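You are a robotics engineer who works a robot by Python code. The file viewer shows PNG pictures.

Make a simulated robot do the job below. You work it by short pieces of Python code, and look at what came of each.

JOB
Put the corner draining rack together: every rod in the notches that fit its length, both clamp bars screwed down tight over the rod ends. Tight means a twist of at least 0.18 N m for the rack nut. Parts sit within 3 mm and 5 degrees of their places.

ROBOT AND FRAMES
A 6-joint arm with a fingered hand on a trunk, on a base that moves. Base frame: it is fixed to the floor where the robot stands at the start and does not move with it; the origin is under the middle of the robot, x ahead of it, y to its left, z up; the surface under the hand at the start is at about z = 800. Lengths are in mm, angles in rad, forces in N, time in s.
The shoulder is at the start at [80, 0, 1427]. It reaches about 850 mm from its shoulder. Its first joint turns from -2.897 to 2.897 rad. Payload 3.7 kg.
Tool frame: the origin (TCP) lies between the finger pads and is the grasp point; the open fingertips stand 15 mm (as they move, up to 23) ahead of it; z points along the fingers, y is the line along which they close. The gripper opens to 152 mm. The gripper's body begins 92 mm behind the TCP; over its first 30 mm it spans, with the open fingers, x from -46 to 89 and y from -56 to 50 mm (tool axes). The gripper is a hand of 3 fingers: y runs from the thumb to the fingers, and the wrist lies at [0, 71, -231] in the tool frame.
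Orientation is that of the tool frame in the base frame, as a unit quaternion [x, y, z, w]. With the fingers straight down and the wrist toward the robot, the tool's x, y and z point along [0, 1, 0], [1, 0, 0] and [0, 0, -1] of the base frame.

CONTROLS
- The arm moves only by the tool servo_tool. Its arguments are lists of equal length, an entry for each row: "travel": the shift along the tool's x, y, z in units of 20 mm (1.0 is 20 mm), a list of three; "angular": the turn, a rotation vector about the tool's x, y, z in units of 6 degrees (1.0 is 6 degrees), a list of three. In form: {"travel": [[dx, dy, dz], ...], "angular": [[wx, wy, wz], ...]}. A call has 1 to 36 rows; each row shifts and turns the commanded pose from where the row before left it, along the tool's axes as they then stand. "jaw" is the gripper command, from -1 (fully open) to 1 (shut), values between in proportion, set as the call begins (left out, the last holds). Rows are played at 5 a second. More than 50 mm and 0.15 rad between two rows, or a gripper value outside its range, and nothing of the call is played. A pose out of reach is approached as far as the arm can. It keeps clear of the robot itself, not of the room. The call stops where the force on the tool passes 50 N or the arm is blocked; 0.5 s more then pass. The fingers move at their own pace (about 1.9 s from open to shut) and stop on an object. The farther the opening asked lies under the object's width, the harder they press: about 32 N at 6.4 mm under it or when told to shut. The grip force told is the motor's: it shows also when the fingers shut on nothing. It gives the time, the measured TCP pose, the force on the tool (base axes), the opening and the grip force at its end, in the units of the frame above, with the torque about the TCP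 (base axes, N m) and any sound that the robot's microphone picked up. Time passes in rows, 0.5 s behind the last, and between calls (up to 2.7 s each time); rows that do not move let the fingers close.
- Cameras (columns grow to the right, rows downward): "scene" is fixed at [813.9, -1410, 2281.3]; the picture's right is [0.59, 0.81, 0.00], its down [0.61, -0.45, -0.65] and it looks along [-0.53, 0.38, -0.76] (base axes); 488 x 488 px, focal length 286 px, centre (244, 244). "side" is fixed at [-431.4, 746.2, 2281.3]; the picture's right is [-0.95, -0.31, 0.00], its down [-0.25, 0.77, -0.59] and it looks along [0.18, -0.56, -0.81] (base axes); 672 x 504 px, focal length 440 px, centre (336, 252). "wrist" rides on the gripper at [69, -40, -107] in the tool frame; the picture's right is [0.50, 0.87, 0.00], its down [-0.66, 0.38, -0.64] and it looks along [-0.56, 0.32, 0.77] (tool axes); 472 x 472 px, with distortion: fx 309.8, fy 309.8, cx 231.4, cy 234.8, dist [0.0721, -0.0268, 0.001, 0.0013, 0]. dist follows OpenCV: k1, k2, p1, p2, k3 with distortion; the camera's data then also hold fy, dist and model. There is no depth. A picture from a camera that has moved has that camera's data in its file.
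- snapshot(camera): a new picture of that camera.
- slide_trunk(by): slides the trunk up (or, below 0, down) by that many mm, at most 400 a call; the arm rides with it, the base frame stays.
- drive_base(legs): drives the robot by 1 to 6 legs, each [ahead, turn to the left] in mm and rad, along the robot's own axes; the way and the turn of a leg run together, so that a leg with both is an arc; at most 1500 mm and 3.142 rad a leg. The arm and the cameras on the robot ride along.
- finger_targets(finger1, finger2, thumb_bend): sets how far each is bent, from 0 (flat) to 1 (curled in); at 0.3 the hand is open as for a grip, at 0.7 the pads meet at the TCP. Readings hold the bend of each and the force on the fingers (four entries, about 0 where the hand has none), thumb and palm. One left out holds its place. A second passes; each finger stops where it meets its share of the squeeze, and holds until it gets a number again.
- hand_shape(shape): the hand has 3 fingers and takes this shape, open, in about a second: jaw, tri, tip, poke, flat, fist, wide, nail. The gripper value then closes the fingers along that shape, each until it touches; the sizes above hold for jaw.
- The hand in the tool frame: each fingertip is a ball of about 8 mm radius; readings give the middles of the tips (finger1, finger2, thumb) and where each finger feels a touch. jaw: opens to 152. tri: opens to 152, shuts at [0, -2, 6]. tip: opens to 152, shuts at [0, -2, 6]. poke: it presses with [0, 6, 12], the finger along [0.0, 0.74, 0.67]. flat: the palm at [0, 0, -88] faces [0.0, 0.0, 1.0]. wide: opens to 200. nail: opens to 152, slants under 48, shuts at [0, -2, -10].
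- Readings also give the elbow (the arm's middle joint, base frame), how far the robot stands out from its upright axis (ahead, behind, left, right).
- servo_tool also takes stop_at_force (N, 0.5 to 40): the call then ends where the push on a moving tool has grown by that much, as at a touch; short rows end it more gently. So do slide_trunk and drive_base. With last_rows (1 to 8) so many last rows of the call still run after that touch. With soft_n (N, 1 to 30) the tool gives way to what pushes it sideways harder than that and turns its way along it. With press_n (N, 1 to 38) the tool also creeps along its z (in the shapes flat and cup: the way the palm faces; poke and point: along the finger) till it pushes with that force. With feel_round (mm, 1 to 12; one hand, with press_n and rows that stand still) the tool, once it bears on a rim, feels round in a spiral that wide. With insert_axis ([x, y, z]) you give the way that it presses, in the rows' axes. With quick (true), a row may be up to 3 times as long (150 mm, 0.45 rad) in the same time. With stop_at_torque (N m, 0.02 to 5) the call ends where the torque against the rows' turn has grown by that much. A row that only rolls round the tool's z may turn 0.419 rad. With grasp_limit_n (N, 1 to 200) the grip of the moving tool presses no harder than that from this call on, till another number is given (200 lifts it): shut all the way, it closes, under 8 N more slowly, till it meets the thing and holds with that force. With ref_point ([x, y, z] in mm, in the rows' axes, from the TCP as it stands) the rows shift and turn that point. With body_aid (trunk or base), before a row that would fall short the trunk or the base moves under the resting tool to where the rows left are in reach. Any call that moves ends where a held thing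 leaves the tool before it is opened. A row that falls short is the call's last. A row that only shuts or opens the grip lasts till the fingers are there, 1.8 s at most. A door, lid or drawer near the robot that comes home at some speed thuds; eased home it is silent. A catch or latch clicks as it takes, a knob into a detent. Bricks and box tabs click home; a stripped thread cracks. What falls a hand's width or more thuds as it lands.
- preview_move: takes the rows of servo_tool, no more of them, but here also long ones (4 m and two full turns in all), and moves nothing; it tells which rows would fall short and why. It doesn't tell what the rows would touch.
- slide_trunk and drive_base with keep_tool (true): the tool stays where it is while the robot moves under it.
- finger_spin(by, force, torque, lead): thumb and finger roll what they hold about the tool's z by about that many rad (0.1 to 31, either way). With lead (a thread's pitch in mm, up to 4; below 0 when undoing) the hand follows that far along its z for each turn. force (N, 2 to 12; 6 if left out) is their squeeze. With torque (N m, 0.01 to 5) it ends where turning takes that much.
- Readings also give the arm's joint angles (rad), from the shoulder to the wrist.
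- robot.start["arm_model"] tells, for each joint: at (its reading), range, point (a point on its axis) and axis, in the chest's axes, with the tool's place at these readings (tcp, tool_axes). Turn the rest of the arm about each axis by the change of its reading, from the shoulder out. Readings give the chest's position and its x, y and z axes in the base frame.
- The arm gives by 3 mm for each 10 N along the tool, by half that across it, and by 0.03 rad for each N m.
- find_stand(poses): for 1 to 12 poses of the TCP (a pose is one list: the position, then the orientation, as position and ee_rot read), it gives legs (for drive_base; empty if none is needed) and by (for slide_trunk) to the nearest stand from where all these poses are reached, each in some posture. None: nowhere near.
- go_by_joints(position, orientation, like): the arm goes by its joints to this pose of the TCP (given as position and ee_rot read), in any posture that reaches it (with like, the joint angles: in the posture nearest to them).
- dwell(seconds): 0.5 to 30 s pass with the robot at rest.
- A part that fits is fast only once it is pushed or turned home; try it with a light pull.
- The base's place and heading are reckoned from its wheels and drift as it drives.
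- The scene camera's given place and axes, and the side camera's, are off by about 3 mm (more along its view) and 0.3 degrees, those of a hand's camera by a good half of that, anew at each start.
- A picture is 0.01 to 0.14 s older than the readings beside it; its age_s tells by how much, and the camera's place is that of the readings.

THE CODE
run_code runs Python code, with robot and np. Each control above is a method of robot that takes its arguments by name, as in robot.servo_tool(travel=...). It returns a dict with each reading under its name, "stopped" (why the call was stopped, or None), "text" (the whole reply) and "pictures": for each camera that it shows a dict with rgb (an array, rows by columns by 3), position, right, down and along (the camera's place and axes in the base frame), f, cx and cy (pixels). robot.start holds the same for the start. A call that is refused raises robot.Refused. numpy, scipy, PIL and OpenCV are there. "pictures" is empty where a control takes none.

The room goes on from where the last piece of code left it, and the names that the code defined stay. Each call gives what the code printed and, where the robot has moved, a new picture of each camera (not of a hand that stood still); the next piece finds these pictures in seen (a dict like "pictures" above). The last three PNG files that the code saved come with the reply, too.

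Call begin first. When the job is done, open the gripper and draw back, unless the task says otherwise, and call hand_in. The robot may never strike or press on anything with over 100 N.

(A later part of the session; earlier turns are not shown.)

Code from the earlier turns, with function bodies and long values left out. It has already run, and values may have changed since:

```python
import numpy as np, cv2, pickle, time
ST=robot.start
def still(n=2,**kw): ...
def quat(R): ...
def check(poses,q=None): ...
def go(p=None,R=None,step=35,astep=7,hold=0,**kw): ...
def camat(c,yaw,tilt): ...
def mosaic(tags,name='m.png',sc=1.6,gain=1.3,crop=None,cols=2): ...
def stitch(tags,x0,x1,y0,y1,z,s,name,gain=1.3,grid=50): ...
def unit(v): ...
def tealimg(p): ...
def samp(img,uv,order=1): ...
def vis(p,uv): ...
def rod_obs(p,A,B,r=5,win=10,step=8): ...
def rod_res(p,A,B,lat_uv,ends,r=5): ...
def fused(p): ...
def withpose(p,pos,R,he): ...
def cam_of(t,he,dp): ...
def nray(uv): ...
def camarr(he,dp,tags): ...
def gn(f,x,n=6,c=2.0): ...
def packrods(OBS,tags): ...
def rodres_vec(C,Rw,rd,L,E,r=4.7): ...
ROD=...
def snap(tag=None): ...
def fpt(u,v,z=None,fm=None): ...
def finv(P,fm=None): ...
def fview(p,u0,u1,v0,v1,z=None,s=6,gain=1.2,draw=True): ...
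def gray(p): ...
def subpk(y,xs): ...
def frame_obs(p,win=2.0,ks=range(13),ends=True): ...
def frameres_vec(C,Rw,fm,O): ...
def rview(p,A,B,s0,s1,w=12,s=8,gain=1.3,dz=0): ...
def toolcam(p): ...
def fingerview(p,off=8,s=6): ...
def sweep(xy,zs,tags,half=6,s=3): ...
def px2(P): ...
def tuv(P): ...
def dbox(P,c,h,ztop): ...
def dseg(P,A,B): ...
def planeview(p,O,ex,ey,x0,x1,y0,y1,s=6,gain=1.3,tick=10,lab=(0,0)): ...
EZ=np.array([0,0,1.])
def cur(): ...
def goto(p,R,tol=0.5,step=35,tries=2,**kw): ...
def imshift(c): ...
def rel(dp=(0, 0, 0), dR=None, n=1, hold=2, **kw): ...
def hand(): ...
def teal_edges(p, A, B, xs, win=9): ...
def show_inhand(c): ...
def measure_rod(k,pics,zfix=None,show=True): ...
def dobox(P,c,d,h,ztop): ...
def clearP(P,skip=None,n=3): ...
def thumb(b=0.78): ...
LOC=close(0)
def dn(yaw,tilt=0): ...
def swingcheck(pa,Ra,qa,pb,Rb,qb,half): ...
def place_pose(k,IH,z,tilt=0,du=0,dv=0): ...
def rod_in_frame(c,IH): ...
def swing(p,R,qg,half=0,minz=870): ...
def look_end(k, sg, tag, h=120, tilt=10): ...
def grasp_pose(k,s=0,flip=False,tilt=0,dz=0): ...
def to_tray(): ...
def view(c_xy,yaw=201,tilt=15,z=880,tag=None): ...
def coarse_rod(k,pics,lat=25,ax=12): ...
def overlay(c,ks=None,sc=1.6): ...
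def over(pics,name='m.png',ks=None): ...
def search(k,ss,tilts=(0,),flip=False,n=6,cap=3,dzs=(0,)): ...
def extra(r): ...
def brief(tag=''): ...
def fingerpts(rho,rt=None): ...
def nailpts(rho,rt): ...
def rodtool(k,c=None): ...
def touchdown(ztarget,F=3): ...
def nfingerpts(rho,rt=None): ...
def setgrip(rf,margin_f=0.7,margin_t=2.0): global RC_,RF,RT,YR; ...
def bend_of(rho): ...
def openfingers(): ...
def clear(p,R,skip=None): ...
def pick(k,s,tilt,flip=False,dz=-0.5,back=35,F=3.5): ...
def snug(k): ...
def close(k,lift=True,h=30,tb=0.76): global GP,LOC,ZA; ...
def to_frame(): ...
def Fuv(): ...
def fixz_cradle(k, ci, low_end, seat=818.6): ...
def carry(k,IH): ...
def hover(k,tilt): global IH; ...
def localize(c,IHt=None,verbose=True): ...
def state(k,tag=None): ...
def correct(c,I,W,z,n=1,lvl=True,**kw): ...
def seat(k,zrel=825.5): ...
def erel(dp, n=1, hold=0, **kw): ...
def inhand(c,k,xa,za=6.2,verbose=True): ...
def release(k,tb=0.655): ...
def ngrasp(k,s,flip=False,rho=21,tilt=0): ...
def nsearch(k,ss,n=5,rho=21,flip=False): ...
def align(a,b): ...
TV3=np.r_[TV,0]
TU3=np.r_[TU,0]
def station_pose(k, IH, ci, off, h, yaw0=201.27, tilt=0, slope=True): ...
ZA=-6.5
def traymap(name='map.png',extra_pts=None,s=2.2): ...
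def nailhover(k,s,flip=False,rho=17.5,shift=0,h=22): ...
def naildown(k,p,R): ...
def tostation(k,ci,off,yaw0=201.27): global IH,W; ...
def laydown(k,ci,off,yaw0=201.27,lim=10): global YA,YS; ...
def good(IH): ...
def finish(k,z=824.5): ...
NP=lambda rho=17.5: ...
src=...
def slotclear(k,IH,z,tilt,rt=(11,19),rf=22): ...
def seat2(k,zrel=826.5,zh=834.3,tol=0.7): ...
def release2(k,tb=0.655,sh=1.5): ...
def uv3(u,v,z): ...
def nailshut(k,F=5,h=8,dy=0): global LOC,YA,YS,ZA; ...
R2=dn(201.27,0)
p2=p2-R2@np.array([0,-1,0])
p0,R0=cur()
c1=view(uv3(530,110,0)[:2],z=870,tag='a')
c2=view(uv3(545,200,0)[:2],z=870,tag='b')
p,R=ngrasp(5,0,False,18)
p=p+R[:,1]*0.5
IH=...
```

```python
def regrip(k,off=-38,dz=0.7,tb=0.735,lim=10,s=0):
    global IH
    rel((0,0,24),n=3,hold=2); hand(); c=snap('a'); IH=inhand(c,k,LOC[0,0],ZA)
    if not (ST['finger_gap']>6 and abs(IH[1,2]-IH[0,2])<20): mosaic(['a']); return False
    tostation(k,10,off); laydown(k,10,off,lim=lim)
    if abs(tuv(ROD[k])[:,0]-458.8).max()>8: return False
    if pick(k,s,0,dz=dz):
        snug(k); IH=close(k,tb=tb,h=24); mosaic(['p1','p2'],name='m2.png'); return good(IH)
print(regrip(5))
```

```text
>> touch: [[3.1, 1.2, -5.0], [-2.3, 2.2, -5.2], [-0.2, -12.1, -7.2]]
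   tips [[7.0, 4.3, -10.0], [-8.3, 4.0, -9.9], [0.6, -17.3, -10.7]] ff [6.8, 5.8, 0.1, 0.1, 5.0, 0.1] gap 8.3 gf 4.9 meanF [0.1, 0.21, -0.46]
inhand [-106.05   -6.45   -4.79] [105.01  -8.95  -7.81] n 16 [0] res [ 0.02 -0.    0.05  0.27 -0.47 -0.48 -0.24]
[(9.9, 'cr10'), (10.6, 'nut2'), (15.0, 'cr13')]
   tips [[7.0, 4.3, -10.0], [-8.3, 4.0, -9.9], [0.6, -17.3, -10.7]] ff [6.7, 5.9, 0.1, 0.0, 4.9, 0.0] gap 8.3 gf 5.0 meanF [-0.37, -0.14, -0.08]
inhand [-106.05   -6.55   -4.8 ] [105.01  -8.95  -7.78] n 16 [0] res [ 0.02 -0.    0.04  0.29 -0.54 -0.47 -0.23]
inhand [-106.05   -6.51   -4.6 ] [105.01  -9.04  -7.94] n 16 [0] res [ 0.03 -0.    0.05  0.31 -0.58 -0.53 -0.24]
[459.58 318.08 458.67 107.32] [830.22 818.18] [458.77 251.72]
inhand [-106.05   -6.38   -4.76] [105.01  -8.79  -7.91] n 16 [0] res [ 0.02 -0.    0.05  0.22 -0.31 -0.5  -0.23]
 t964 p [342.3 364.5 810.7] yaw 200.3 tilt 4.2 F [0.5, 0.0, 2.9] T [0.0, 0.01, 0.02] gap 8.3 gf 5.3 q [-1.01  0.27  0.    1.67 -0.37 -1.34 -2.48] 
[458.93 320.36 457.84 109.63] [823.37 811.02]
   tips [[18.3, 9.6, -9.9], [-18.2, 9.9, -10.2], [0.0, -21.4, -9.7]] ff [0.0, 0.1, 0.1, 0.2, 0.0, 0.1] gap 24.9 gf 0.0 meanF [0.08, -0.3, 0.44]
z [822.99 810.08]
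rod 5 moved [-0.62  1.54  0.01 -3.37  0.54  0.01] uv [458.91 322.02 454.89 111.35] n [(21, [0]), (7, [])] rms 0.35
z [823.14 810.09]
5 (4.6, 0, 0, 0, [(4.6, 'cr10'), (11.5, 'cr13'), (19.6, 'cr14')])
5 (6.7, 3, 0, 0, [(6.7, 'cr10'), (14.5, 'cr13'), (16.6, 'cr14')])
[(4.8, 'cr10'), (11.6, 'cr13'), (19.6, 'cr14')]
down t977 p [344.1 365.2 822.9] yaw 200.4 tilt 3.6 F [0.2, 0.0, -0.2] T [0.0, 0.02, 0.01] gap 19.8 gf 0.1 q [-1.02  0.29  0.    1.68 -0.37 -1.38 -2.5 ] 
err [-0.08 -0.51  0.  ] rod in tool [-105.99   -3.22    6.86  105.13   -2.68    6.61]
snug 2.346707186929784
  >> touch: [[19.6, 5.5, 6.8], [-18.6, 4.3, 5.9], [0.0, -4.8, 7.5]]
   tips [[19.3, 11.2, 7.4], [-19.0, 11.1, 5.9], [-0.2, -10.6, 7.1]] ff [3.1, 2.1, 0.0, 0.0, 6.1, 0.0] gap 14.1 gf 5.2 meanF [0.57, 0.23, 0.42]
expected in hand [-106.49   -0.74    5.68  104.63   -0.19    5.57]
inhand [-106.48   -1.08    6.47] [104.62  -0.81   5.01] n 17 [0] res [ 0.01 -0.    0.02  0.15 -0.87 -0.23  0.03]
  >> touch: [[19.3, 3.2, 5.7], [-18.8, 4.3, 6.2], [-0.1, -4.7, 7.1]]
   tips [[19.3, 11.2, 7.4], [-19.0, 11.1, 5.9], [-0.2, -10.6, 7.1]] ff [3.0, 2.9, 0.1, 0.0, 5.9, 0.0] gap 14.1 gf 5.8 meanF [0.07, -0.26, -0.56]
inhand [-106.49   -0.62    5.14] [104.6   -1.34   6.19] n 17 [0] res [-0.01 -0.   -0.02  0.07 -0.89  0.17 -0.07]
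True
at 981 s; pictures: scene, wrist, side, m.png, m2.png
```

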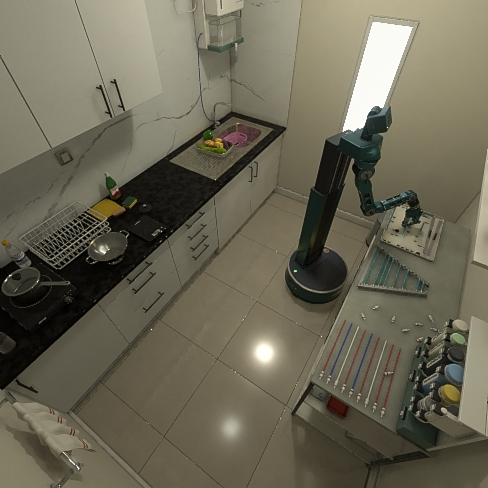

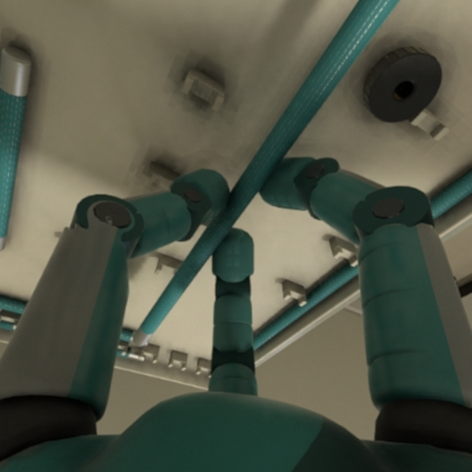

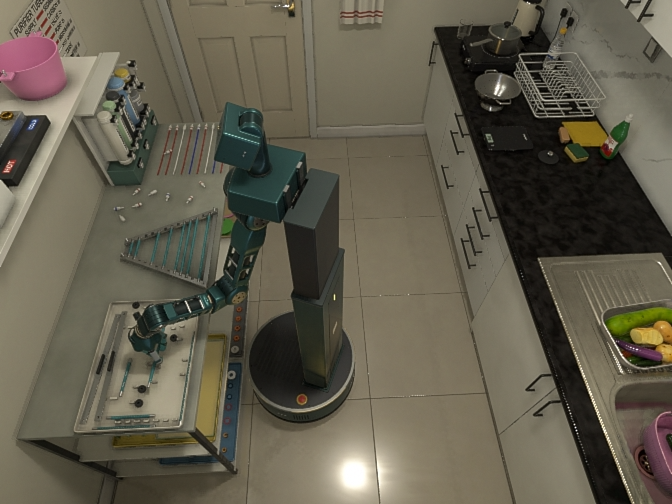

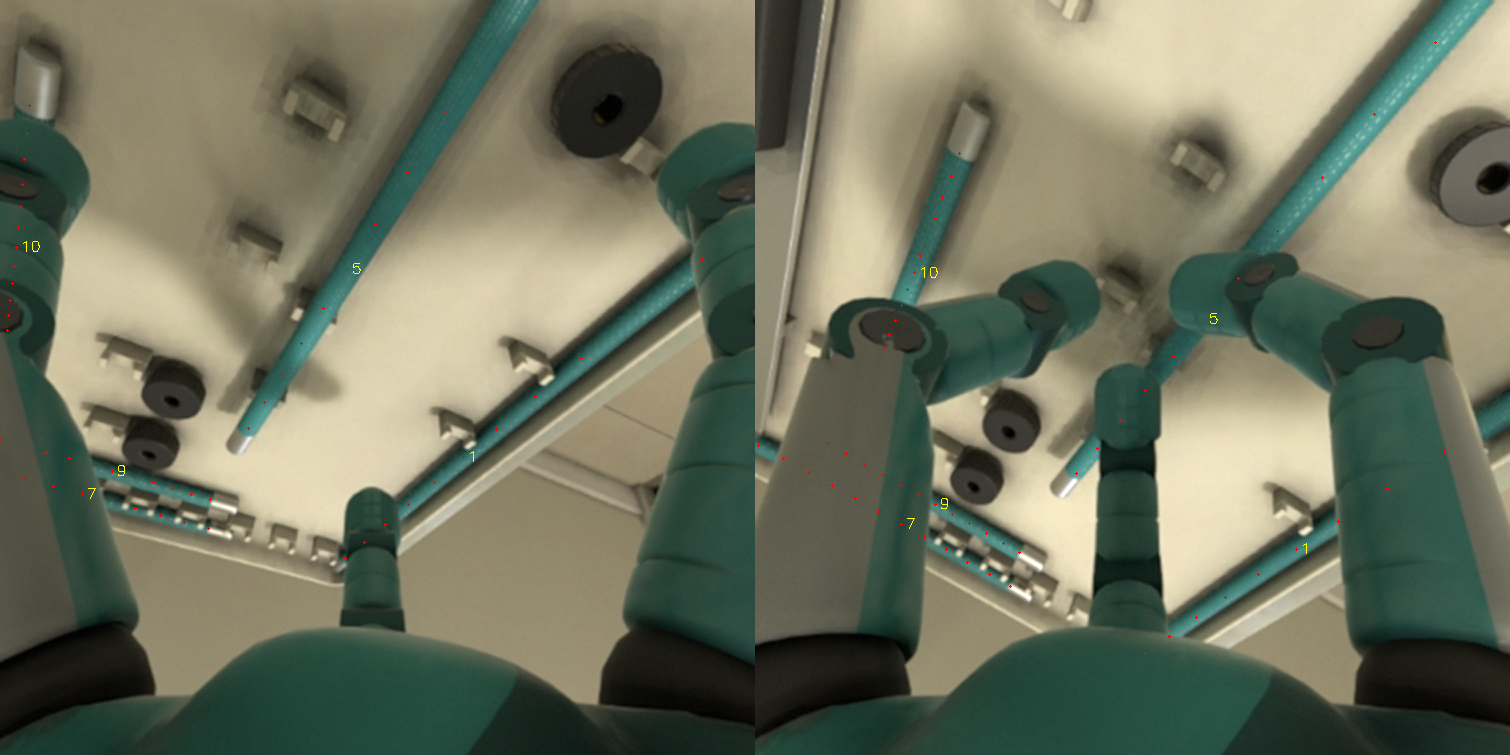

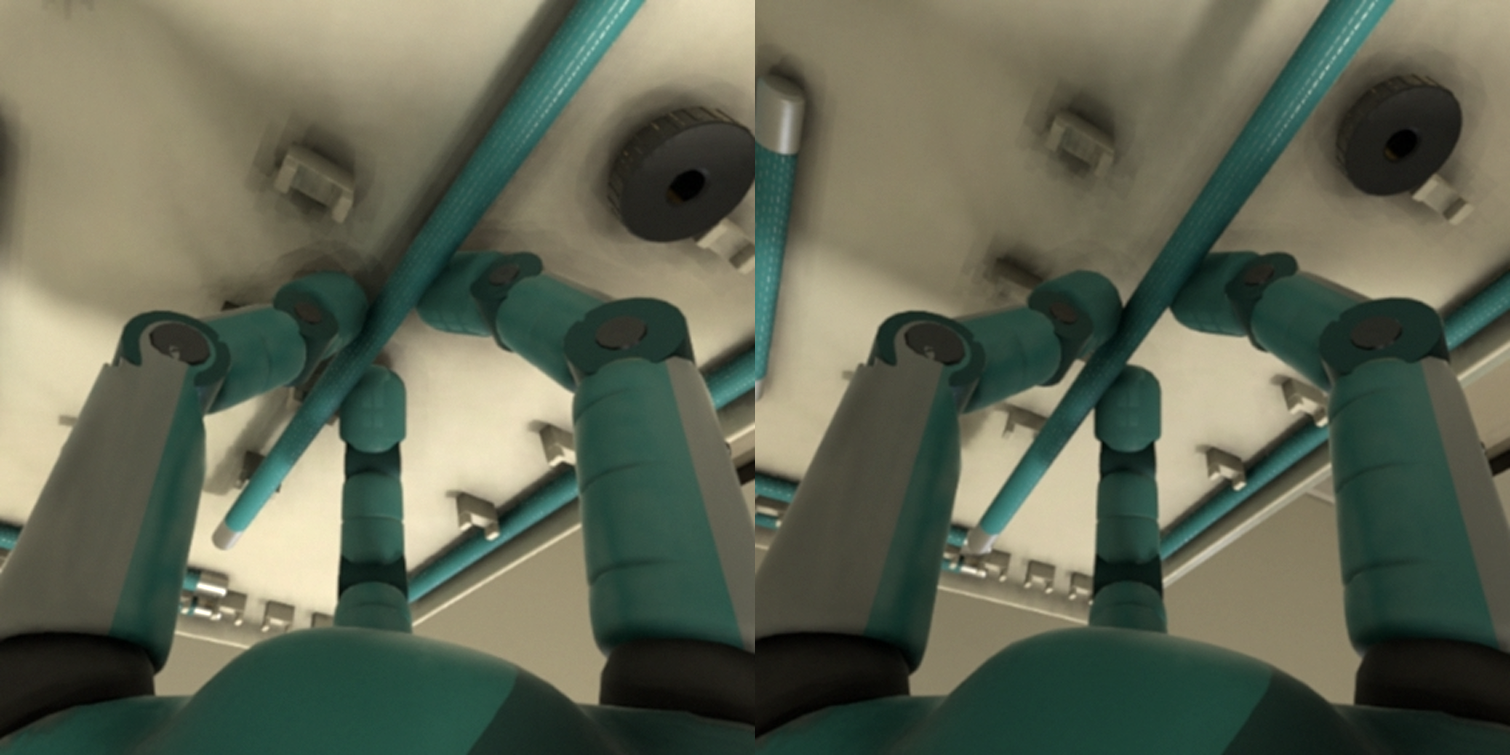

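```python
def seat2(k,zrel=826.5,zh=834.3,tol=0.7):
    c,I,W=state(k)
    for i in range(7):
        g=1 if i==0 and np.abs(W[:,0]).max()>1.5 else 0.6
        correct(c,I,W*[g,g,1],zh,n=2); c,I,W=state(k,'p0')
        if abs(W[:,1].mean())<0.5 and np.abs(W[:,0]).max()<tol: break
    correct(c,I,W*[0.4,0.4,1],829.8,n=3,lvl=False,stop_at_force=3.5); c,I2,W=state(k,'p1')
    if np.abs(I2-I).max()>1.5: hand(); return False
    correct(c,I,W*[0.3,0.3,1],zrel,n=2,lvl=False,stop_at_force=3.5); c,I2,W=state(k,'p1'); hand()
    return W[:,2].max()<zrel+1.8 and np.abs(I2-I).max()<2.5
ZA=6.2
carry(5,IH); hover(5,7); ok=seat2(5,827.2); print(ok); mosaic(['p0','p1'],sc=2)
```

```text
>> touch: [[18.7, 4.1, 5.7], [-19.6, 3.5, 6.4], [0.0, -5.1, 7.4]]
  >> touch: [[19.9, 3.7, 6.1], [-19.0, 3.9, 6.4], [-0.7, -4.7, 6.6]]
   tips [[19.3, 11.2, 7.4], [-19.0, 11.1, 5.9], [-0.2, -10.6, 7.1]] ff [2.8, 2.8, 0.1, 0.1, 5.4, 0.0] gap 13.9 gf 5.6 meanF [0.07, -0.26, -0.56]
inhand [-106.51   -0.36    4.85] [104.58  -0.47   7.5 ] n 6 [0] res [-0.02 -0.   -0.04 -0.02 -0.61  0.42 -0.01]
inhand [-106.51   -0.13    4.86] [104.58  -1.02   7.51] n 17 [0] res [-0.02 -0.   -0.04 -0.01 -0.69  0.42 -0.08]
in frame [   0.28  105.68  837.9     0.81 -105.42  838.21]
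 t997 p [544.7 -66.7 843.6] yaw 201.1 tilt 7.1 F [-0.4, -0.4, 0.1] T [0.03, -0.01, -0.03] gap 13.9 gf 5.6 q [ 0.26  0.3   0.    1.72  0.45 -1.32  2.56] 
  rod ends u [0.27 0.82] v mid 0.13 z [837.89 838.22] inhand [-0.11  4.87 -1.03  7.5 ]
  >> touch: [[18.4, 5.0, 5.7], [-19.0, 5.1, 5.4], [-0.1, -4.5, 6.3]]
  rod ends u [-0.42 -0.  ] v mid 0.40 z [833.64 833.94] inhand [-0.13  4.85 -1.04  7.51]
  >> touch: [[18.5, 3.5, 6.0], [-19.1, 4.9, 6.1], [0.4, -5.6, 6.3]]
  rod ends u [-0.81 -0.57] v mid 0.47 z [828.85 831.79] inhand [-0.02  6.24 -1.07  6.28]
  >> touch: [[18.8, 4.0, 4.6], [-20.2, 6.7, 4.8], [0.4, -5.3, 6.1]]
  rod ends u [-0.45 -0.3 ] v mid 0.01 z [823.6  830.34] inhand [ 0.21  8.25 -1.14  4.48]
   tips [[18.7, 11.0, 5.1], [-19.0, 11.1, 5.9], [-0.2, -10.6, 7.1]] ff [2.3, 3.5, 0.0, 0.1, 5.4, 0.1] gap 14.1 gf 5.6 meanF [-0.27, 0.41, -0.05]
False
at 1000 s; pictures: scene, wrist, side, m.png
```

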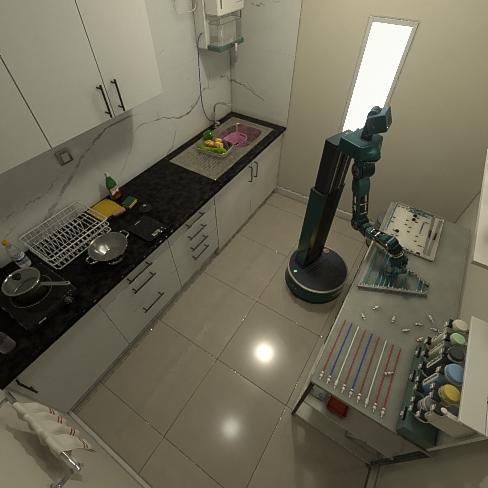

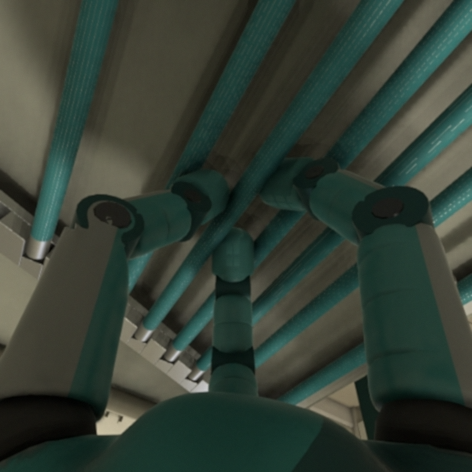

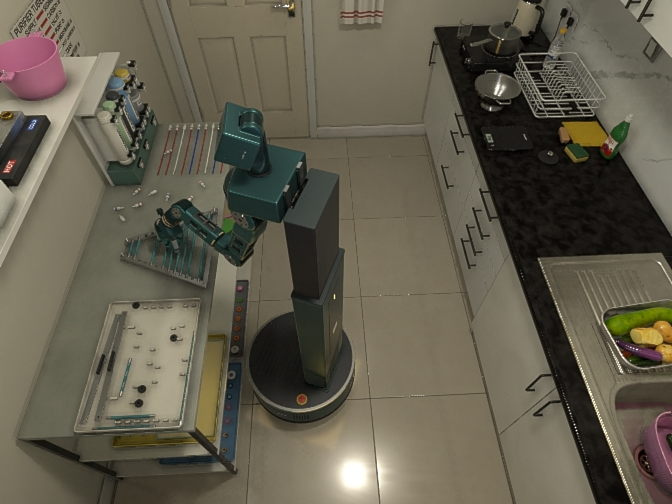

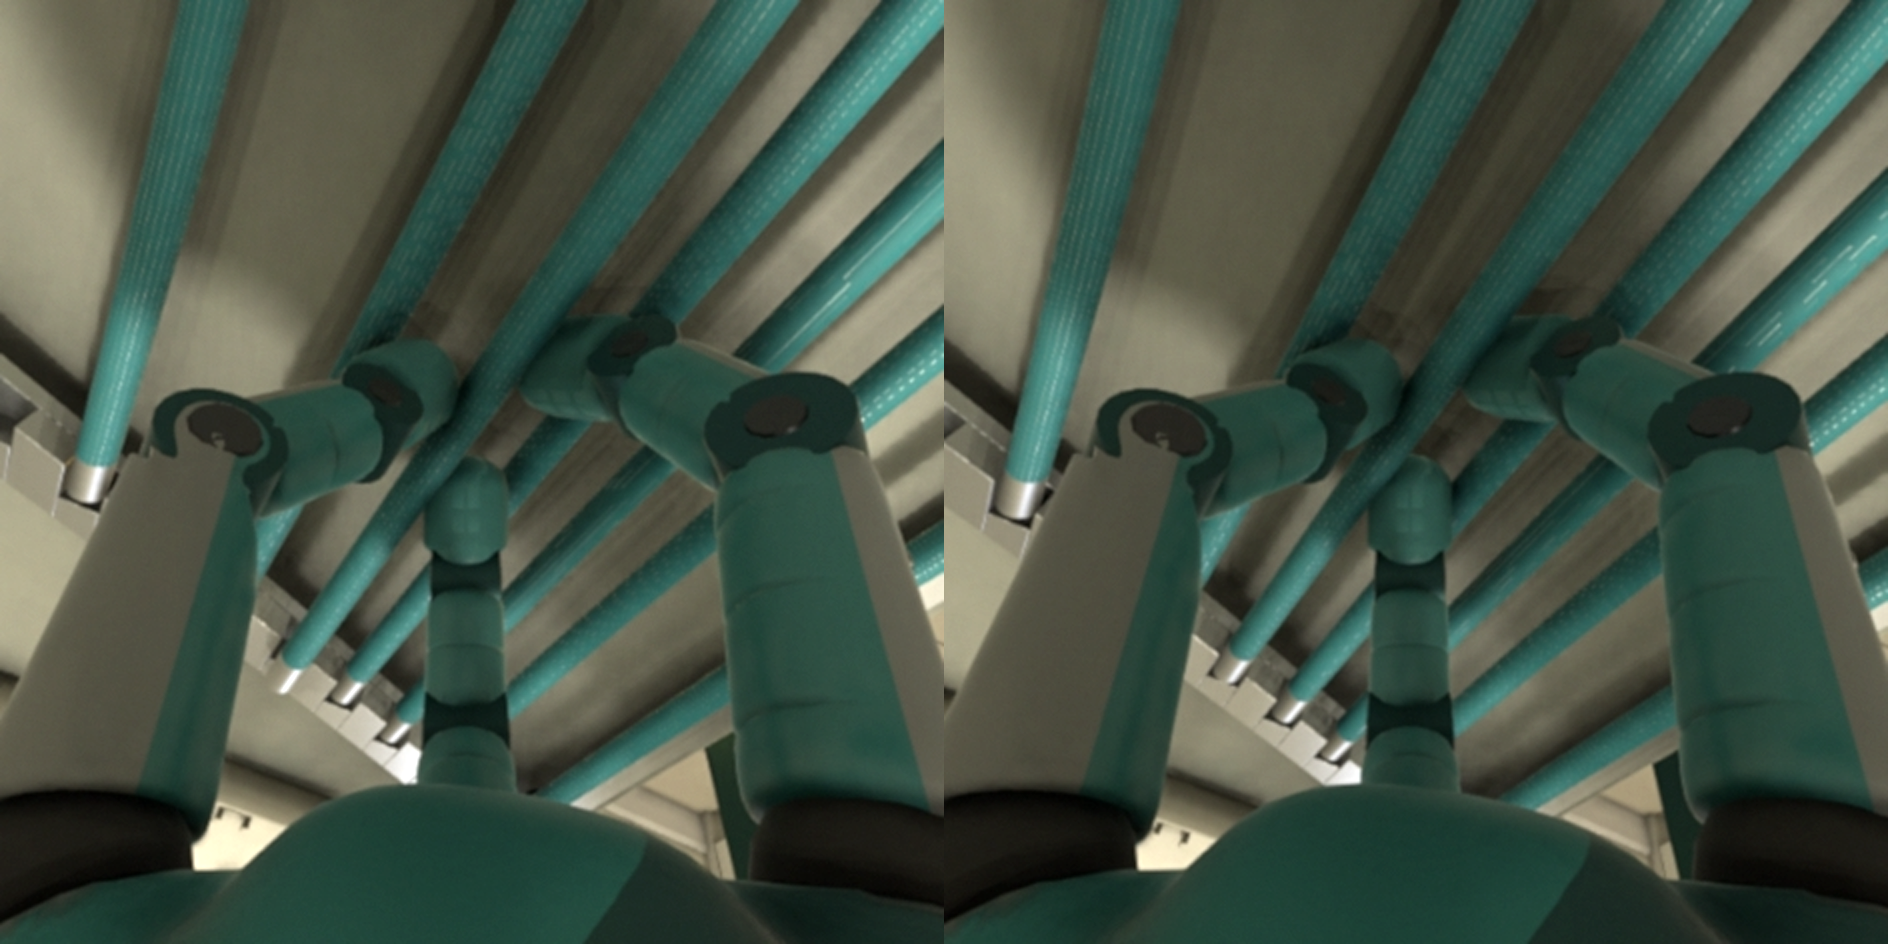

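```python
rel(TV3*1.3+TU3*0.3+EZ*0.8,n=2,stop_at_force=3); c,I,W=state(5,'p0'); hand()
correct(c,I,W*[0,0,1],827.6,n=3,stop_at_force=3.5); c,I,W=state(5,'p1'); hand()
mosaic(['p0','p1'],sc=2)
```

```text
>> touch: [[19.1, 4.0, 4.6], [-18.3, 4.5, 5.0], [0.0, -5.0, 5.4]]
  rod ends u [0.61 1.09] v mid 1.12 z [825.23 829.16] inhand [ 0.23  6.75 -1.17  5.82]
   tips [[18.7, 11.0, 5.1], [-19.0, 11.1, 5.9], [-0.2, -10.6, 7.1]] ff [2.6, 2.9, 0.0, 0.1, 5.4, 0.0] gap 14.1 gf 5.3 meanF [-0.12, -0.26, -0.36]
Traceback (most recent call last):
  File "code130", line 3, in <module>
    correct(c,I,W*[0,0,1],827.6,n=3,stop_at_force=3.5); c,I,W=state(5,'p1'); hand()
    ~~~~~~~^^^^^^^^^^^^^^^^^^^^^^^^^^^^^^^^^^^^^^^^^^^
  File "code71", line 27, in correct
    return rel(dp,dR,n=n,**kw)
  File "code31", line 5, in rel
    T,A=rows_for(interp(p0,R0,p0+np.array(dp,float),R1,n=n),(p0,R0))
                 ~~~~~~^^^^^^^^^^^^^^^^^^^^^^^^^^^^^^^^^^^^
numpy.linalg.LinAlgError: SVD did not converge
at 1001 s; pictures: scene, wrist, side
```

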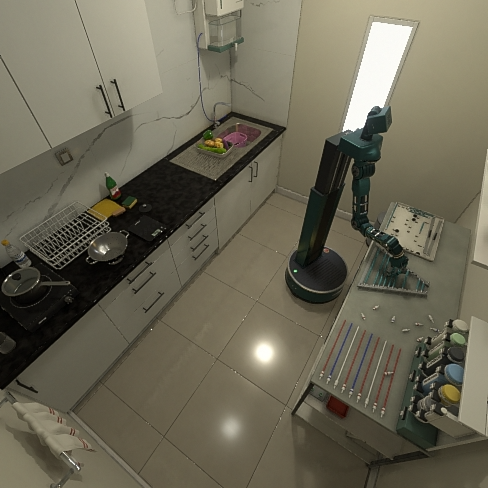

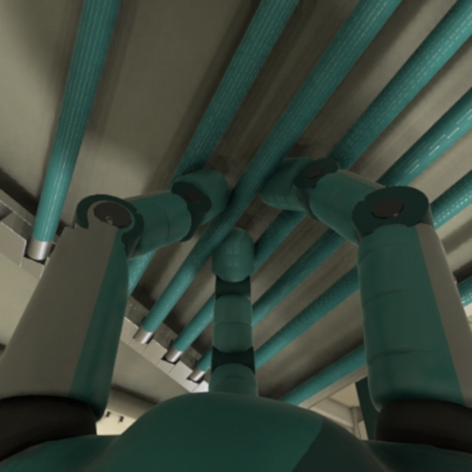

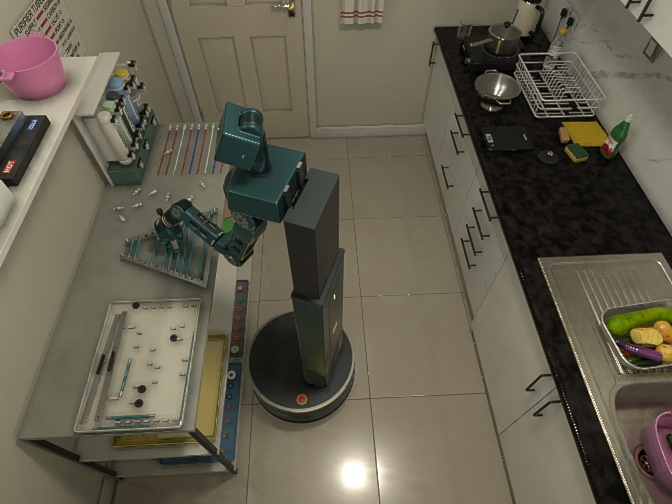

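```python
W2=W.copy(); W2[:,0]*=0.5; W2[:,1]-=W[:,1].mean()*0.7
correct(c,I,W2,827.0,n=3,stop_at_force=3.5); c,I,W=state(5,'p1'); hand()
if W[:,2].max()<828.8:
    release2(5,tb=0.672,sh=1.0); look_end(5,1,'a'); look_end(5,-1,'b'); mosaic(['r0','a','b'],sc=1.3,cols=3)
```

```text
>> touch: [[18.8, 4.5, 5.9], [-18.6, 5.1, 4.4], [0.2, -4.4, 6.0]]
  rod ends u [0.62 0.91] v mid 0.89 z [827.16 827.7 ] inhand [ 0.07  6.94 -0.99  5.65]
   tips [[18.7, 11.0, 5.1], [-19.0, 11.1, 5.9], [-0.2, -10.6, 7.1]] ff [2.7, 2.9, 0.0, 0.0, 5.3, 0.0] gap 14.1 gf 5.3 meanF [-0.31, 0.03, -0.94]
  >> touch: [-, -, [0.0, -21.6, 11.5]]
  >> touch: [[19.2, 4.5, 9.3], [-19.3, 4.6, 8.9], -]
   tips [[18.9, 11.4, 6.1], [-19.0, 11.1, 5.9], [-0.1, -13.6, 7.1]] ff [0.3, 0.4, 0.0, 0.0, 0.0, 0.0] gap 16.3 gf 0.7 meanF [-1.38, -0.47, 0.97]
  >> touch: [[23.0, 19.9, 6.4], [-23.0, 19.7, 6.4], [-0.1, -22.6, 10.8]] | stopped in row 2: the held thing left the tool; the commanded pose is 
  >> stopped in row 2: the held thing left the tool; the commanded pose is
at 1011 s; pictures: scene, wrist, side, m.png
```

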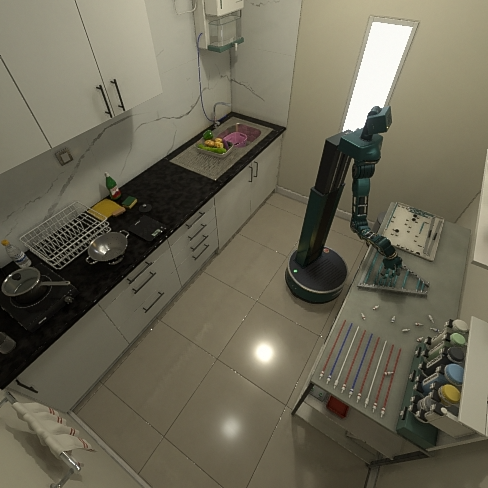

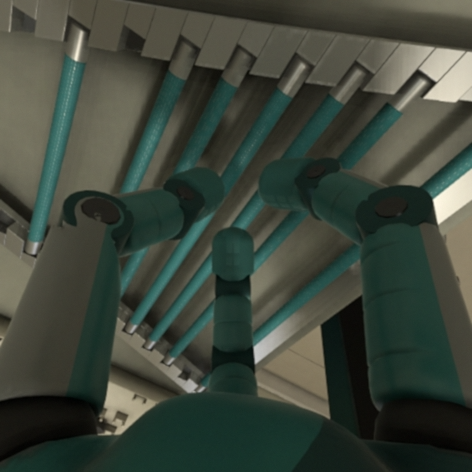

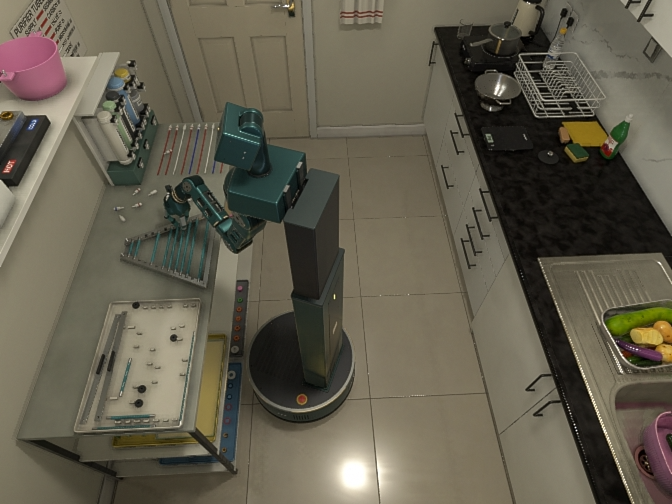

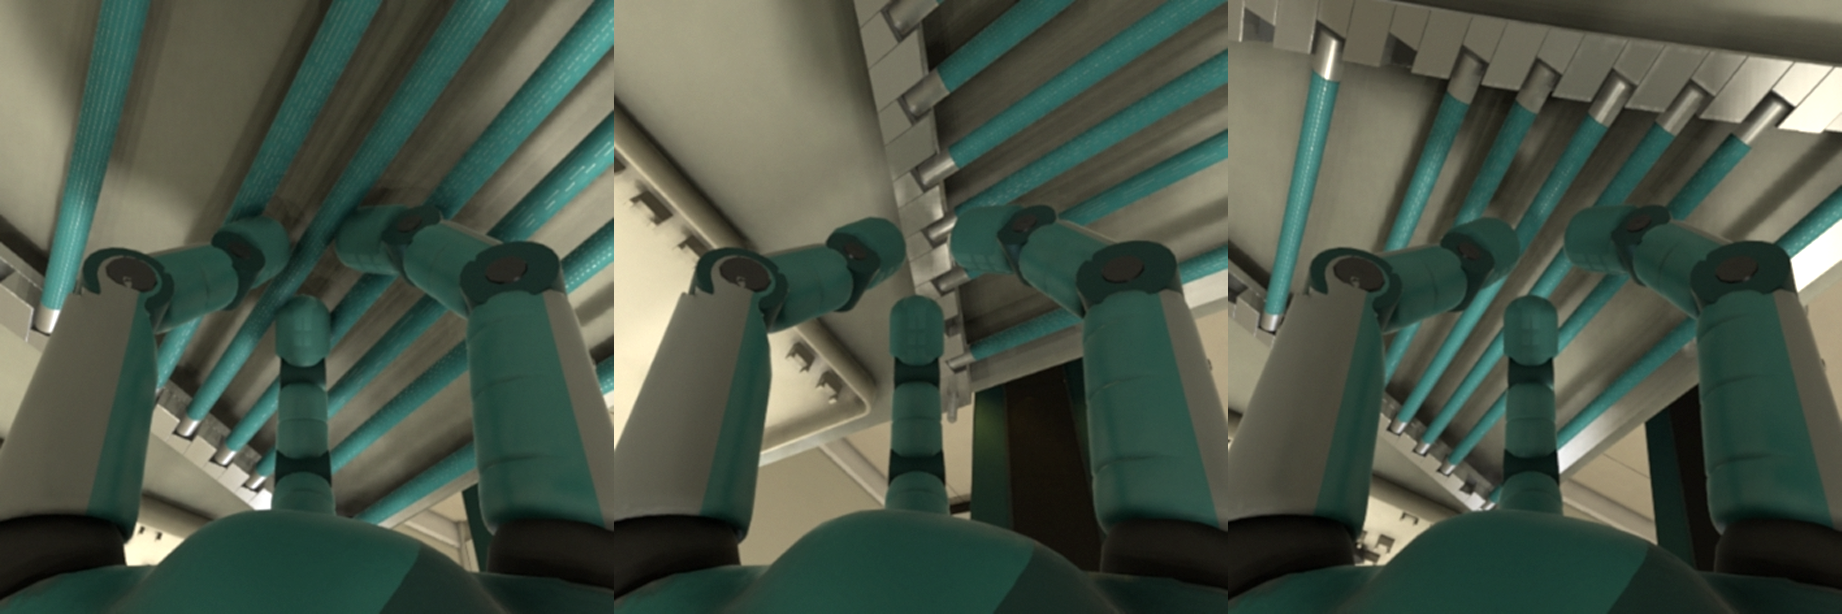

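```python
VB=0.6
_state0=state
def state(k,tag=None):
    c,I,W=_state0(k,tag); W[:,1]-=VB; return c,I,W
to_tray()
for s in (4,6,8):
    p,R=ngrasp(10,s,False,18)
    print(s,clearP(NP(18)@R.T+p+EZ*3.5,10),clearP(NP(18)@R.T+p-TU3*4,10),clearP(NP(18)@R.T+p-TU3*5.5,10))
p,R=nailhover(10,7,rho=18)
```

```text
4 [(0.6, 'bar0'), (4.5, 'cr8'), (7.2, 'hand0')] [(-0.2, 'cr8'), (1.6, 'bar0'), (7.5, 'hand0')] [(-1.6, 'cr8'), (2.8, 'bar0'), (8.0, 'hand0')]
6 [(0.6, 'bar0'), (5.0, 'cr8'), (5.3, 'hand0')] [(0.0, 'cr8'), (1.6, 'bar0'), (5.7, 'hand0')] [(-0.9, 'cr8'), (2.8, 'bar0'), (6.3, 'hand0')]
8 [(0.7, 'bar0'), (3.5, 'hand0'), (5.7, 'cr8')] [(0.8, 'cr8'), (1.7, 'bar0'), (3.9, 'hand0')] [(-0.0, 'cr8'), (2.9, 'bar0'), (4.6, 'hand0')]
   tips [[15.4, 8.7, -10.0], [-16.0, 9.8, -10.3], [0.0, -17.4, -10.0]] ff [0.0, 0.0, 0.0, 0.0, 0.0, 0.0] gap 20.0 gf 0.0 meanF [0.21, 0.02, 0.06]
rod 10 moved [ 0.12 -0.27 -0.04 -0.25 -0.23 -0.01] uv [563.84 330.59 560.59 229.71] n [(8, [1]), (5, [0, 1])] rms 0.30
[(-1.2, 'bar0'), (3.4, 'hand0'), (3.5, 'cr8')]
at 1032 s; pictures: scene, wrist, side, m.png
```

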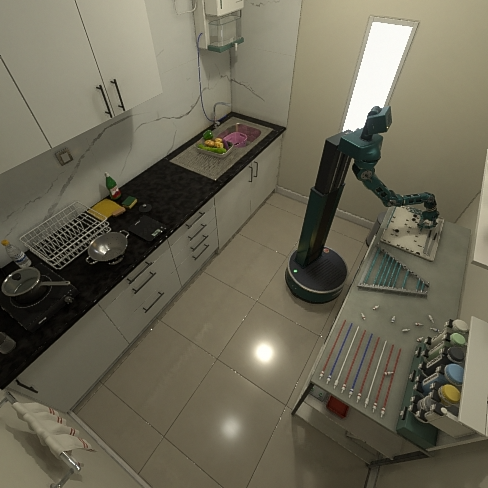

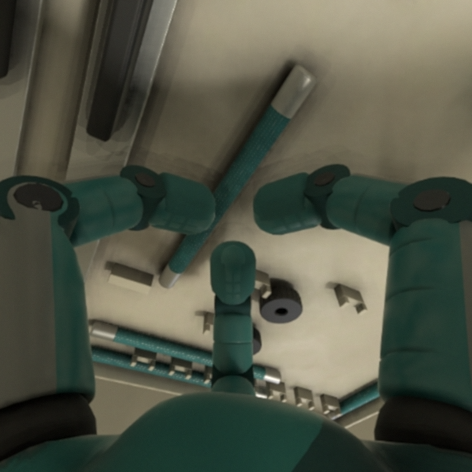

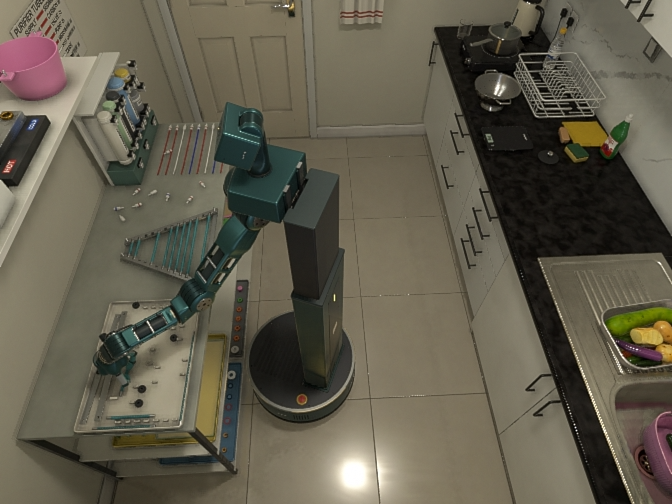

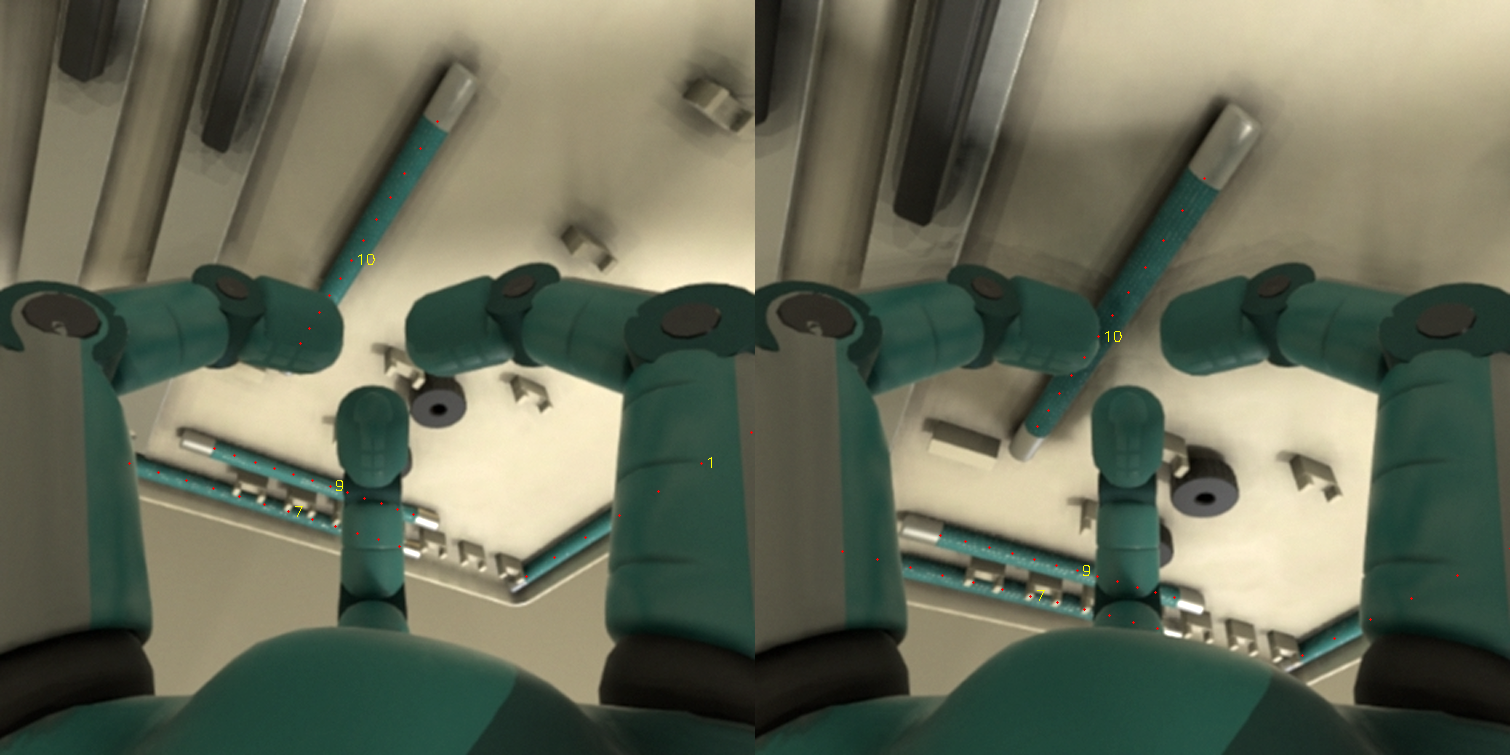

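```python
goto(p+[0,0,11],R,step=8); print(rodtool(10))
goto(p+[0,0,4]+R[:,1]*0.5,R,step=3,tries=1,stop_at_force=3); print(cur()[0][2],rodtool(10))
goto(p+[0,0,1]-TU3*3.5,R,step=2,tries=1,stop_at_force=3)
r=still(4,press_n=3); extra(r); hand(); print(cur()[0][2],rodtool(10))
if cur()[0][2]<803.3: IH=nailshut(10,dy=0); mosaic(['a','b'])
```

```text
[-57.45  -4.41   3.69  43.49  -4.34   3.7 ]
807.180053047228 [-56.55  -5.92  -2.1   44.39  -5.75  -2.12]
  >> touch: [-, [-14.9, 9.3, -2.1], [-0.1, -16.1, -2.3]]
  >> touch: [-, [-14.9, 9.3, -2.1], [-0.1, -16.1, -2.3]]
   tips [[15.4, 8.7, -10.0], [-15.8, 9.5, -10.5], [0.0, -17.4, -10.0]] ff [0.2, 2.3, 0.0, 0.0, 0.7, 0.0] gap 20.1 gf 0.1 meanF [0.27, -0.26, 2.28]
802.3359559099666 [-57.65  -7.38  -6.49  43.29  -7.28  -7.21]
  >> touch: [[4.3, -0.2, -8.3], [-3.8, -0.2, -7.2], [0.0, -11.9, -6.7]]
   tips [[7.1, 3.8, -11.0], [-7.4, 3.5, -9.1], [-0.7, -17.6, -9.8]] ff [5.7, 7.3, 0.1, 0.0, 8.8, 0.1] gap 8.6 gf 4.6 meanF [-0.6, 0.21, 3.15]
pose z 802.5911750805384 [-57.98  -7.58  -6.28  42.95  -7.55  -6.9 ]
inhand [-57.69  -8.25  -6.18] [43.41 -7.36 -6.29] n 2 [0, 1] res [ 0.04  0.07  0.09  0.58  0.37  0.05 -0.04  0.18]
  >> touch: [[4.2, -0.2, -6.4], [-4.6, -0.7, -7.3], [-0.6, -12.3, -8.3]]
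   tips [[7.1, 3.8, -11.0], [-7.4, 3.5, -9.1], [0.0, -17.7, -10.2]] ff [5.6, 6.4, 0.1, 0.0, 6.8, 0.1] gap 8.5 gf 4.7 meanF [0.07, 0.15, -0.43]
inhand [-57.68  -8.54  -4.9 ] [43.39 -7.1  -7.02] n 2 [0, 1] res [ 0.09  0.05  0.07  0.6   0.56  0.09 -0.7   0.29]
at 1041 s; pictures: scene, wrist, side, m.png
```

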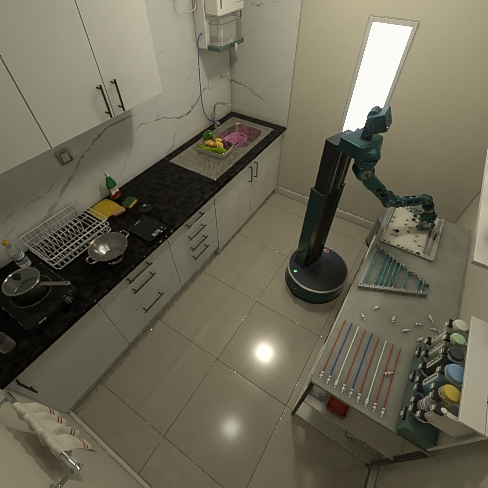

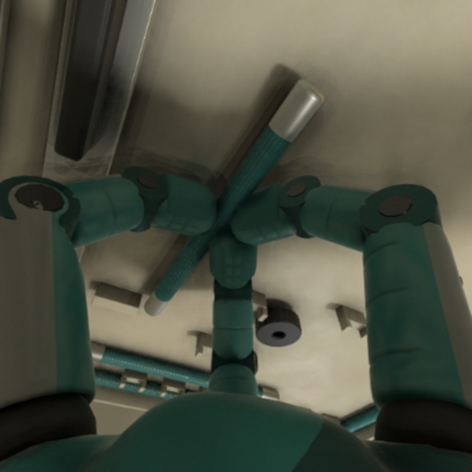

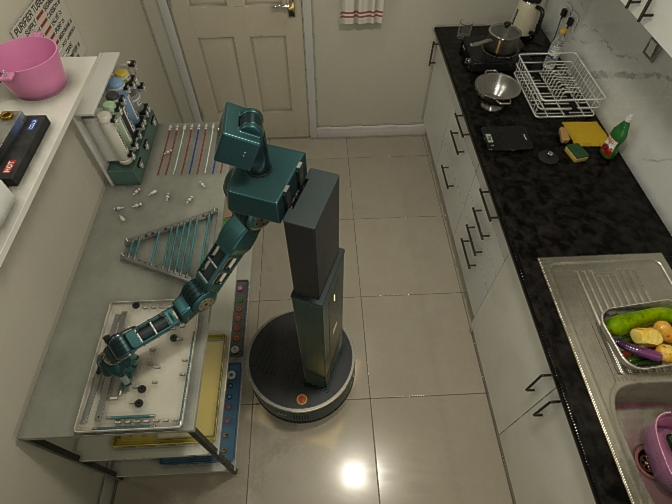

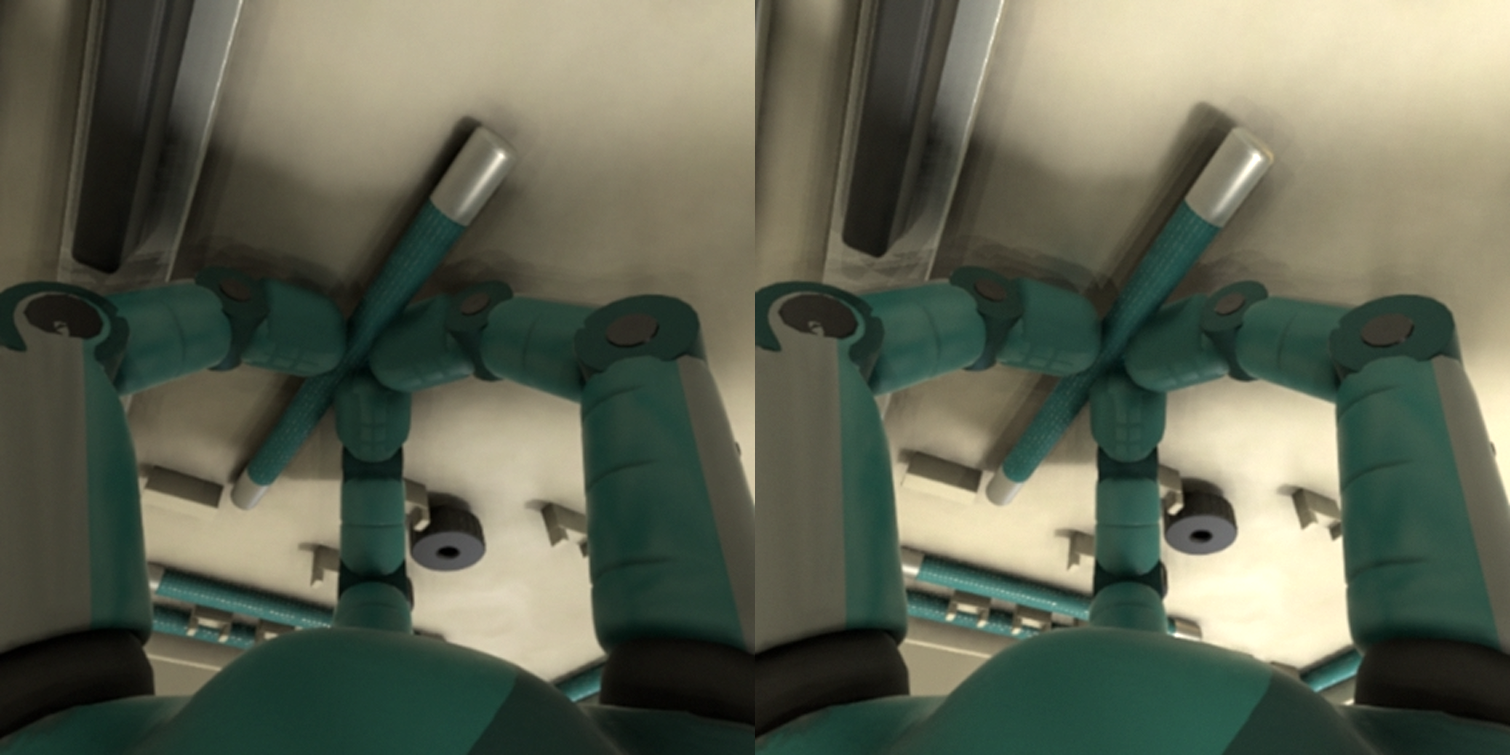

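```python
src=src.replace("or k>=11","or k>=9"); exec(src)
print(regrip(10,off=-35,dz=0.3,tb=0.732,lim=9))
```

```text
>> touch: [[3.6, -1.2, -7.2], [-4.1, -1.1, -7.0], [-0.1, -12.2, -8.6]]
   tips [[7.1, 3.8, -11.0], [-7.4, 3.5, -9.1], [0.0, -17.7, -10.2]] ff [5.7, 6.4, 0.0, 0.0, 6.8, 0.0] gap 8.5 gf 5.6 meanF [-0.07, -0.24, -0.39]
inhand [-57.69  -8.49  -4.81] [43.38 -7.21 -7.05] n 6 [0, 1] res [ 0.09  0.05  0.06  0.59  0.59  0.02 -0.74  0.25]
[(5.2, 'nut2'), (12.8, 'cr10'), (12.9, 'cr14')]
   tips [[7.1, 3.8, -11.0], [-6.5, 4.8, -9.2], [0.0, -17.7, -10.2]] ff [5.9, 6.5, 0.0, 0.0, 6.8, 0.0] gap 8.5 gf 5.0 meanF [0.31, -0.56, 0.22]
inhand [-57.7   -8.7   -4.64] [43.36 -7.21 -7.12] n 6 [0, 1] res [ 0.09  0.05  0.06  0.56  0.64 -0.1  -0.82  0.29]
inhand [-57.69  -8.65  -4.68] [43.37 -7.19 -7.1 ] n 6 [0, 1] res [ 0.1   0.05  0.06  0.58  0.63 -0.06 -0.8   0.29]
[458.19 267.17 458.75 166.57] [827.53 817.42] [458.77 251.72]
inhand [-57.66  -8.65  -5.49] [43.43 -7.21 -6.58] n 6 [0, 1] res [ 0.07  0.07  0.09  0.65  0.56 -0.08 -0.36  0.28]
 t1048 p [344.4 360.5 807. ] yaw 201.9 tilt 6.6 F [-0.1, -0.8, 0.2] T [0.01, -0.03, -0.01] gap 8.4 gf 4.7 q [-0.98  0.24  0.    1.7  -0.3  -1.3  -2.52] 
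[459.32 267.85 459.01 167.3 ] [820.98 810.41]
   tips [[18.4, 9.9, -10.0], [-18.1, 11.5, -10.3], [-0.1, -21.0, -9.6]] ff [0.0, 0.0, 0.1, 0.0, 0.0, 0.0] gap 24.7 gf 0.1 meanF [0.21, -0.06, 0.13]
z [820.47 810.66]
rod 10 moved [-1.27  0.02  0.03 -1.38 -0.25  0.04] uv [458.14 268.32 457.64 167.57] n [(12, [0, 1]), (3, [1])] rms 0.21
z [820.52 810.66]
10 (3.6, 0, 0, 0, [(3.6, 'cr10'), (10.0, 'cr13'), (19.9, 'nut2')])
10 (5.7, 3, 0, 0, [(5.7, 'cr10'), (13.0, 'cr13'), (17.5, 'nut2')])
[(3.6, 'cr10'), (10.0, 'cr13'), (19.9, 'nut2')]
down t1061 p [345.3 366.9 821.4] yaw 200.7 tilt 5.5 F [0.5, 0.1, 0.4] T [-0.03, 0.0, 0.04] gap 19.3 gf 0.7 q [-1.    0.28  0.    1.7  -0.34 -1.35 -2.5 ] 
err [ 0.01 -0.79 -0.02] rod in tool [-51.38  -2.75   6.3   49.86  -3.15   6.49]
  >> touch: [[19.2, 5.9, 16.5], -, -]
snug 2.604424463473503
  >> touch: [[21.3, 6.1, 16.0], [-18.8, 2.8, 5.6], -]
  >> touch: [[19.6, 4.7, 6.5], [-18.5, 5.2, 7.5], [0.1, -5.1, 7.1]]
  >> touch: [[19.6, 5.6, 10.1], [-18.4, 4.4, 4.8], [0.6, -5.3, 6.8]]
   tips [[20.2, 10.6, 6.4], [-19.6, 11.1, 5.8], [-0.7, -9.8, 6.8]] ff [7.4, 5.2, 0.0, 0.0, 10.1, 0.0] gap 14.1 gf 12.0 meanF [0.03, 0.01, 2.0]
expected in hand [-51.48  -0.12   6.82  49.76  -0.55   7.21]
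inhand [-51.18  -0.33   5.52] [49.88  0.29  8.5 ] n 6 [0, 1] res [-0.05  0.11  0.14  0.58  0.02 -0.41  0.98  0.12]
  >> touch: [[20.1, 5.1, 7.3], [-19.4, 4.5, 5.9], [0.2, -4.9, 6.8]]
   tips [[19.9, 12.0, 6.9], [-19.6, 11.1, 5.8], [-0.7, -9.8, 6.8]] ff [4.6, 5.3, 0.0, 0.0, 9.9, 0.1] gap 14.7 gf 9.7 meanF [-0.11, -0.02, -0.15]
inhand [-50.96  -0.62   4.66] [50.05  0.61  9.36] n 6 [0, 1] res [-0.08  0.18  0.23  1.04  0.01 -0.4   1.55  0.24]
True
at 1066 s; pictures: scene, wrist, side, m.png, m2.png
```

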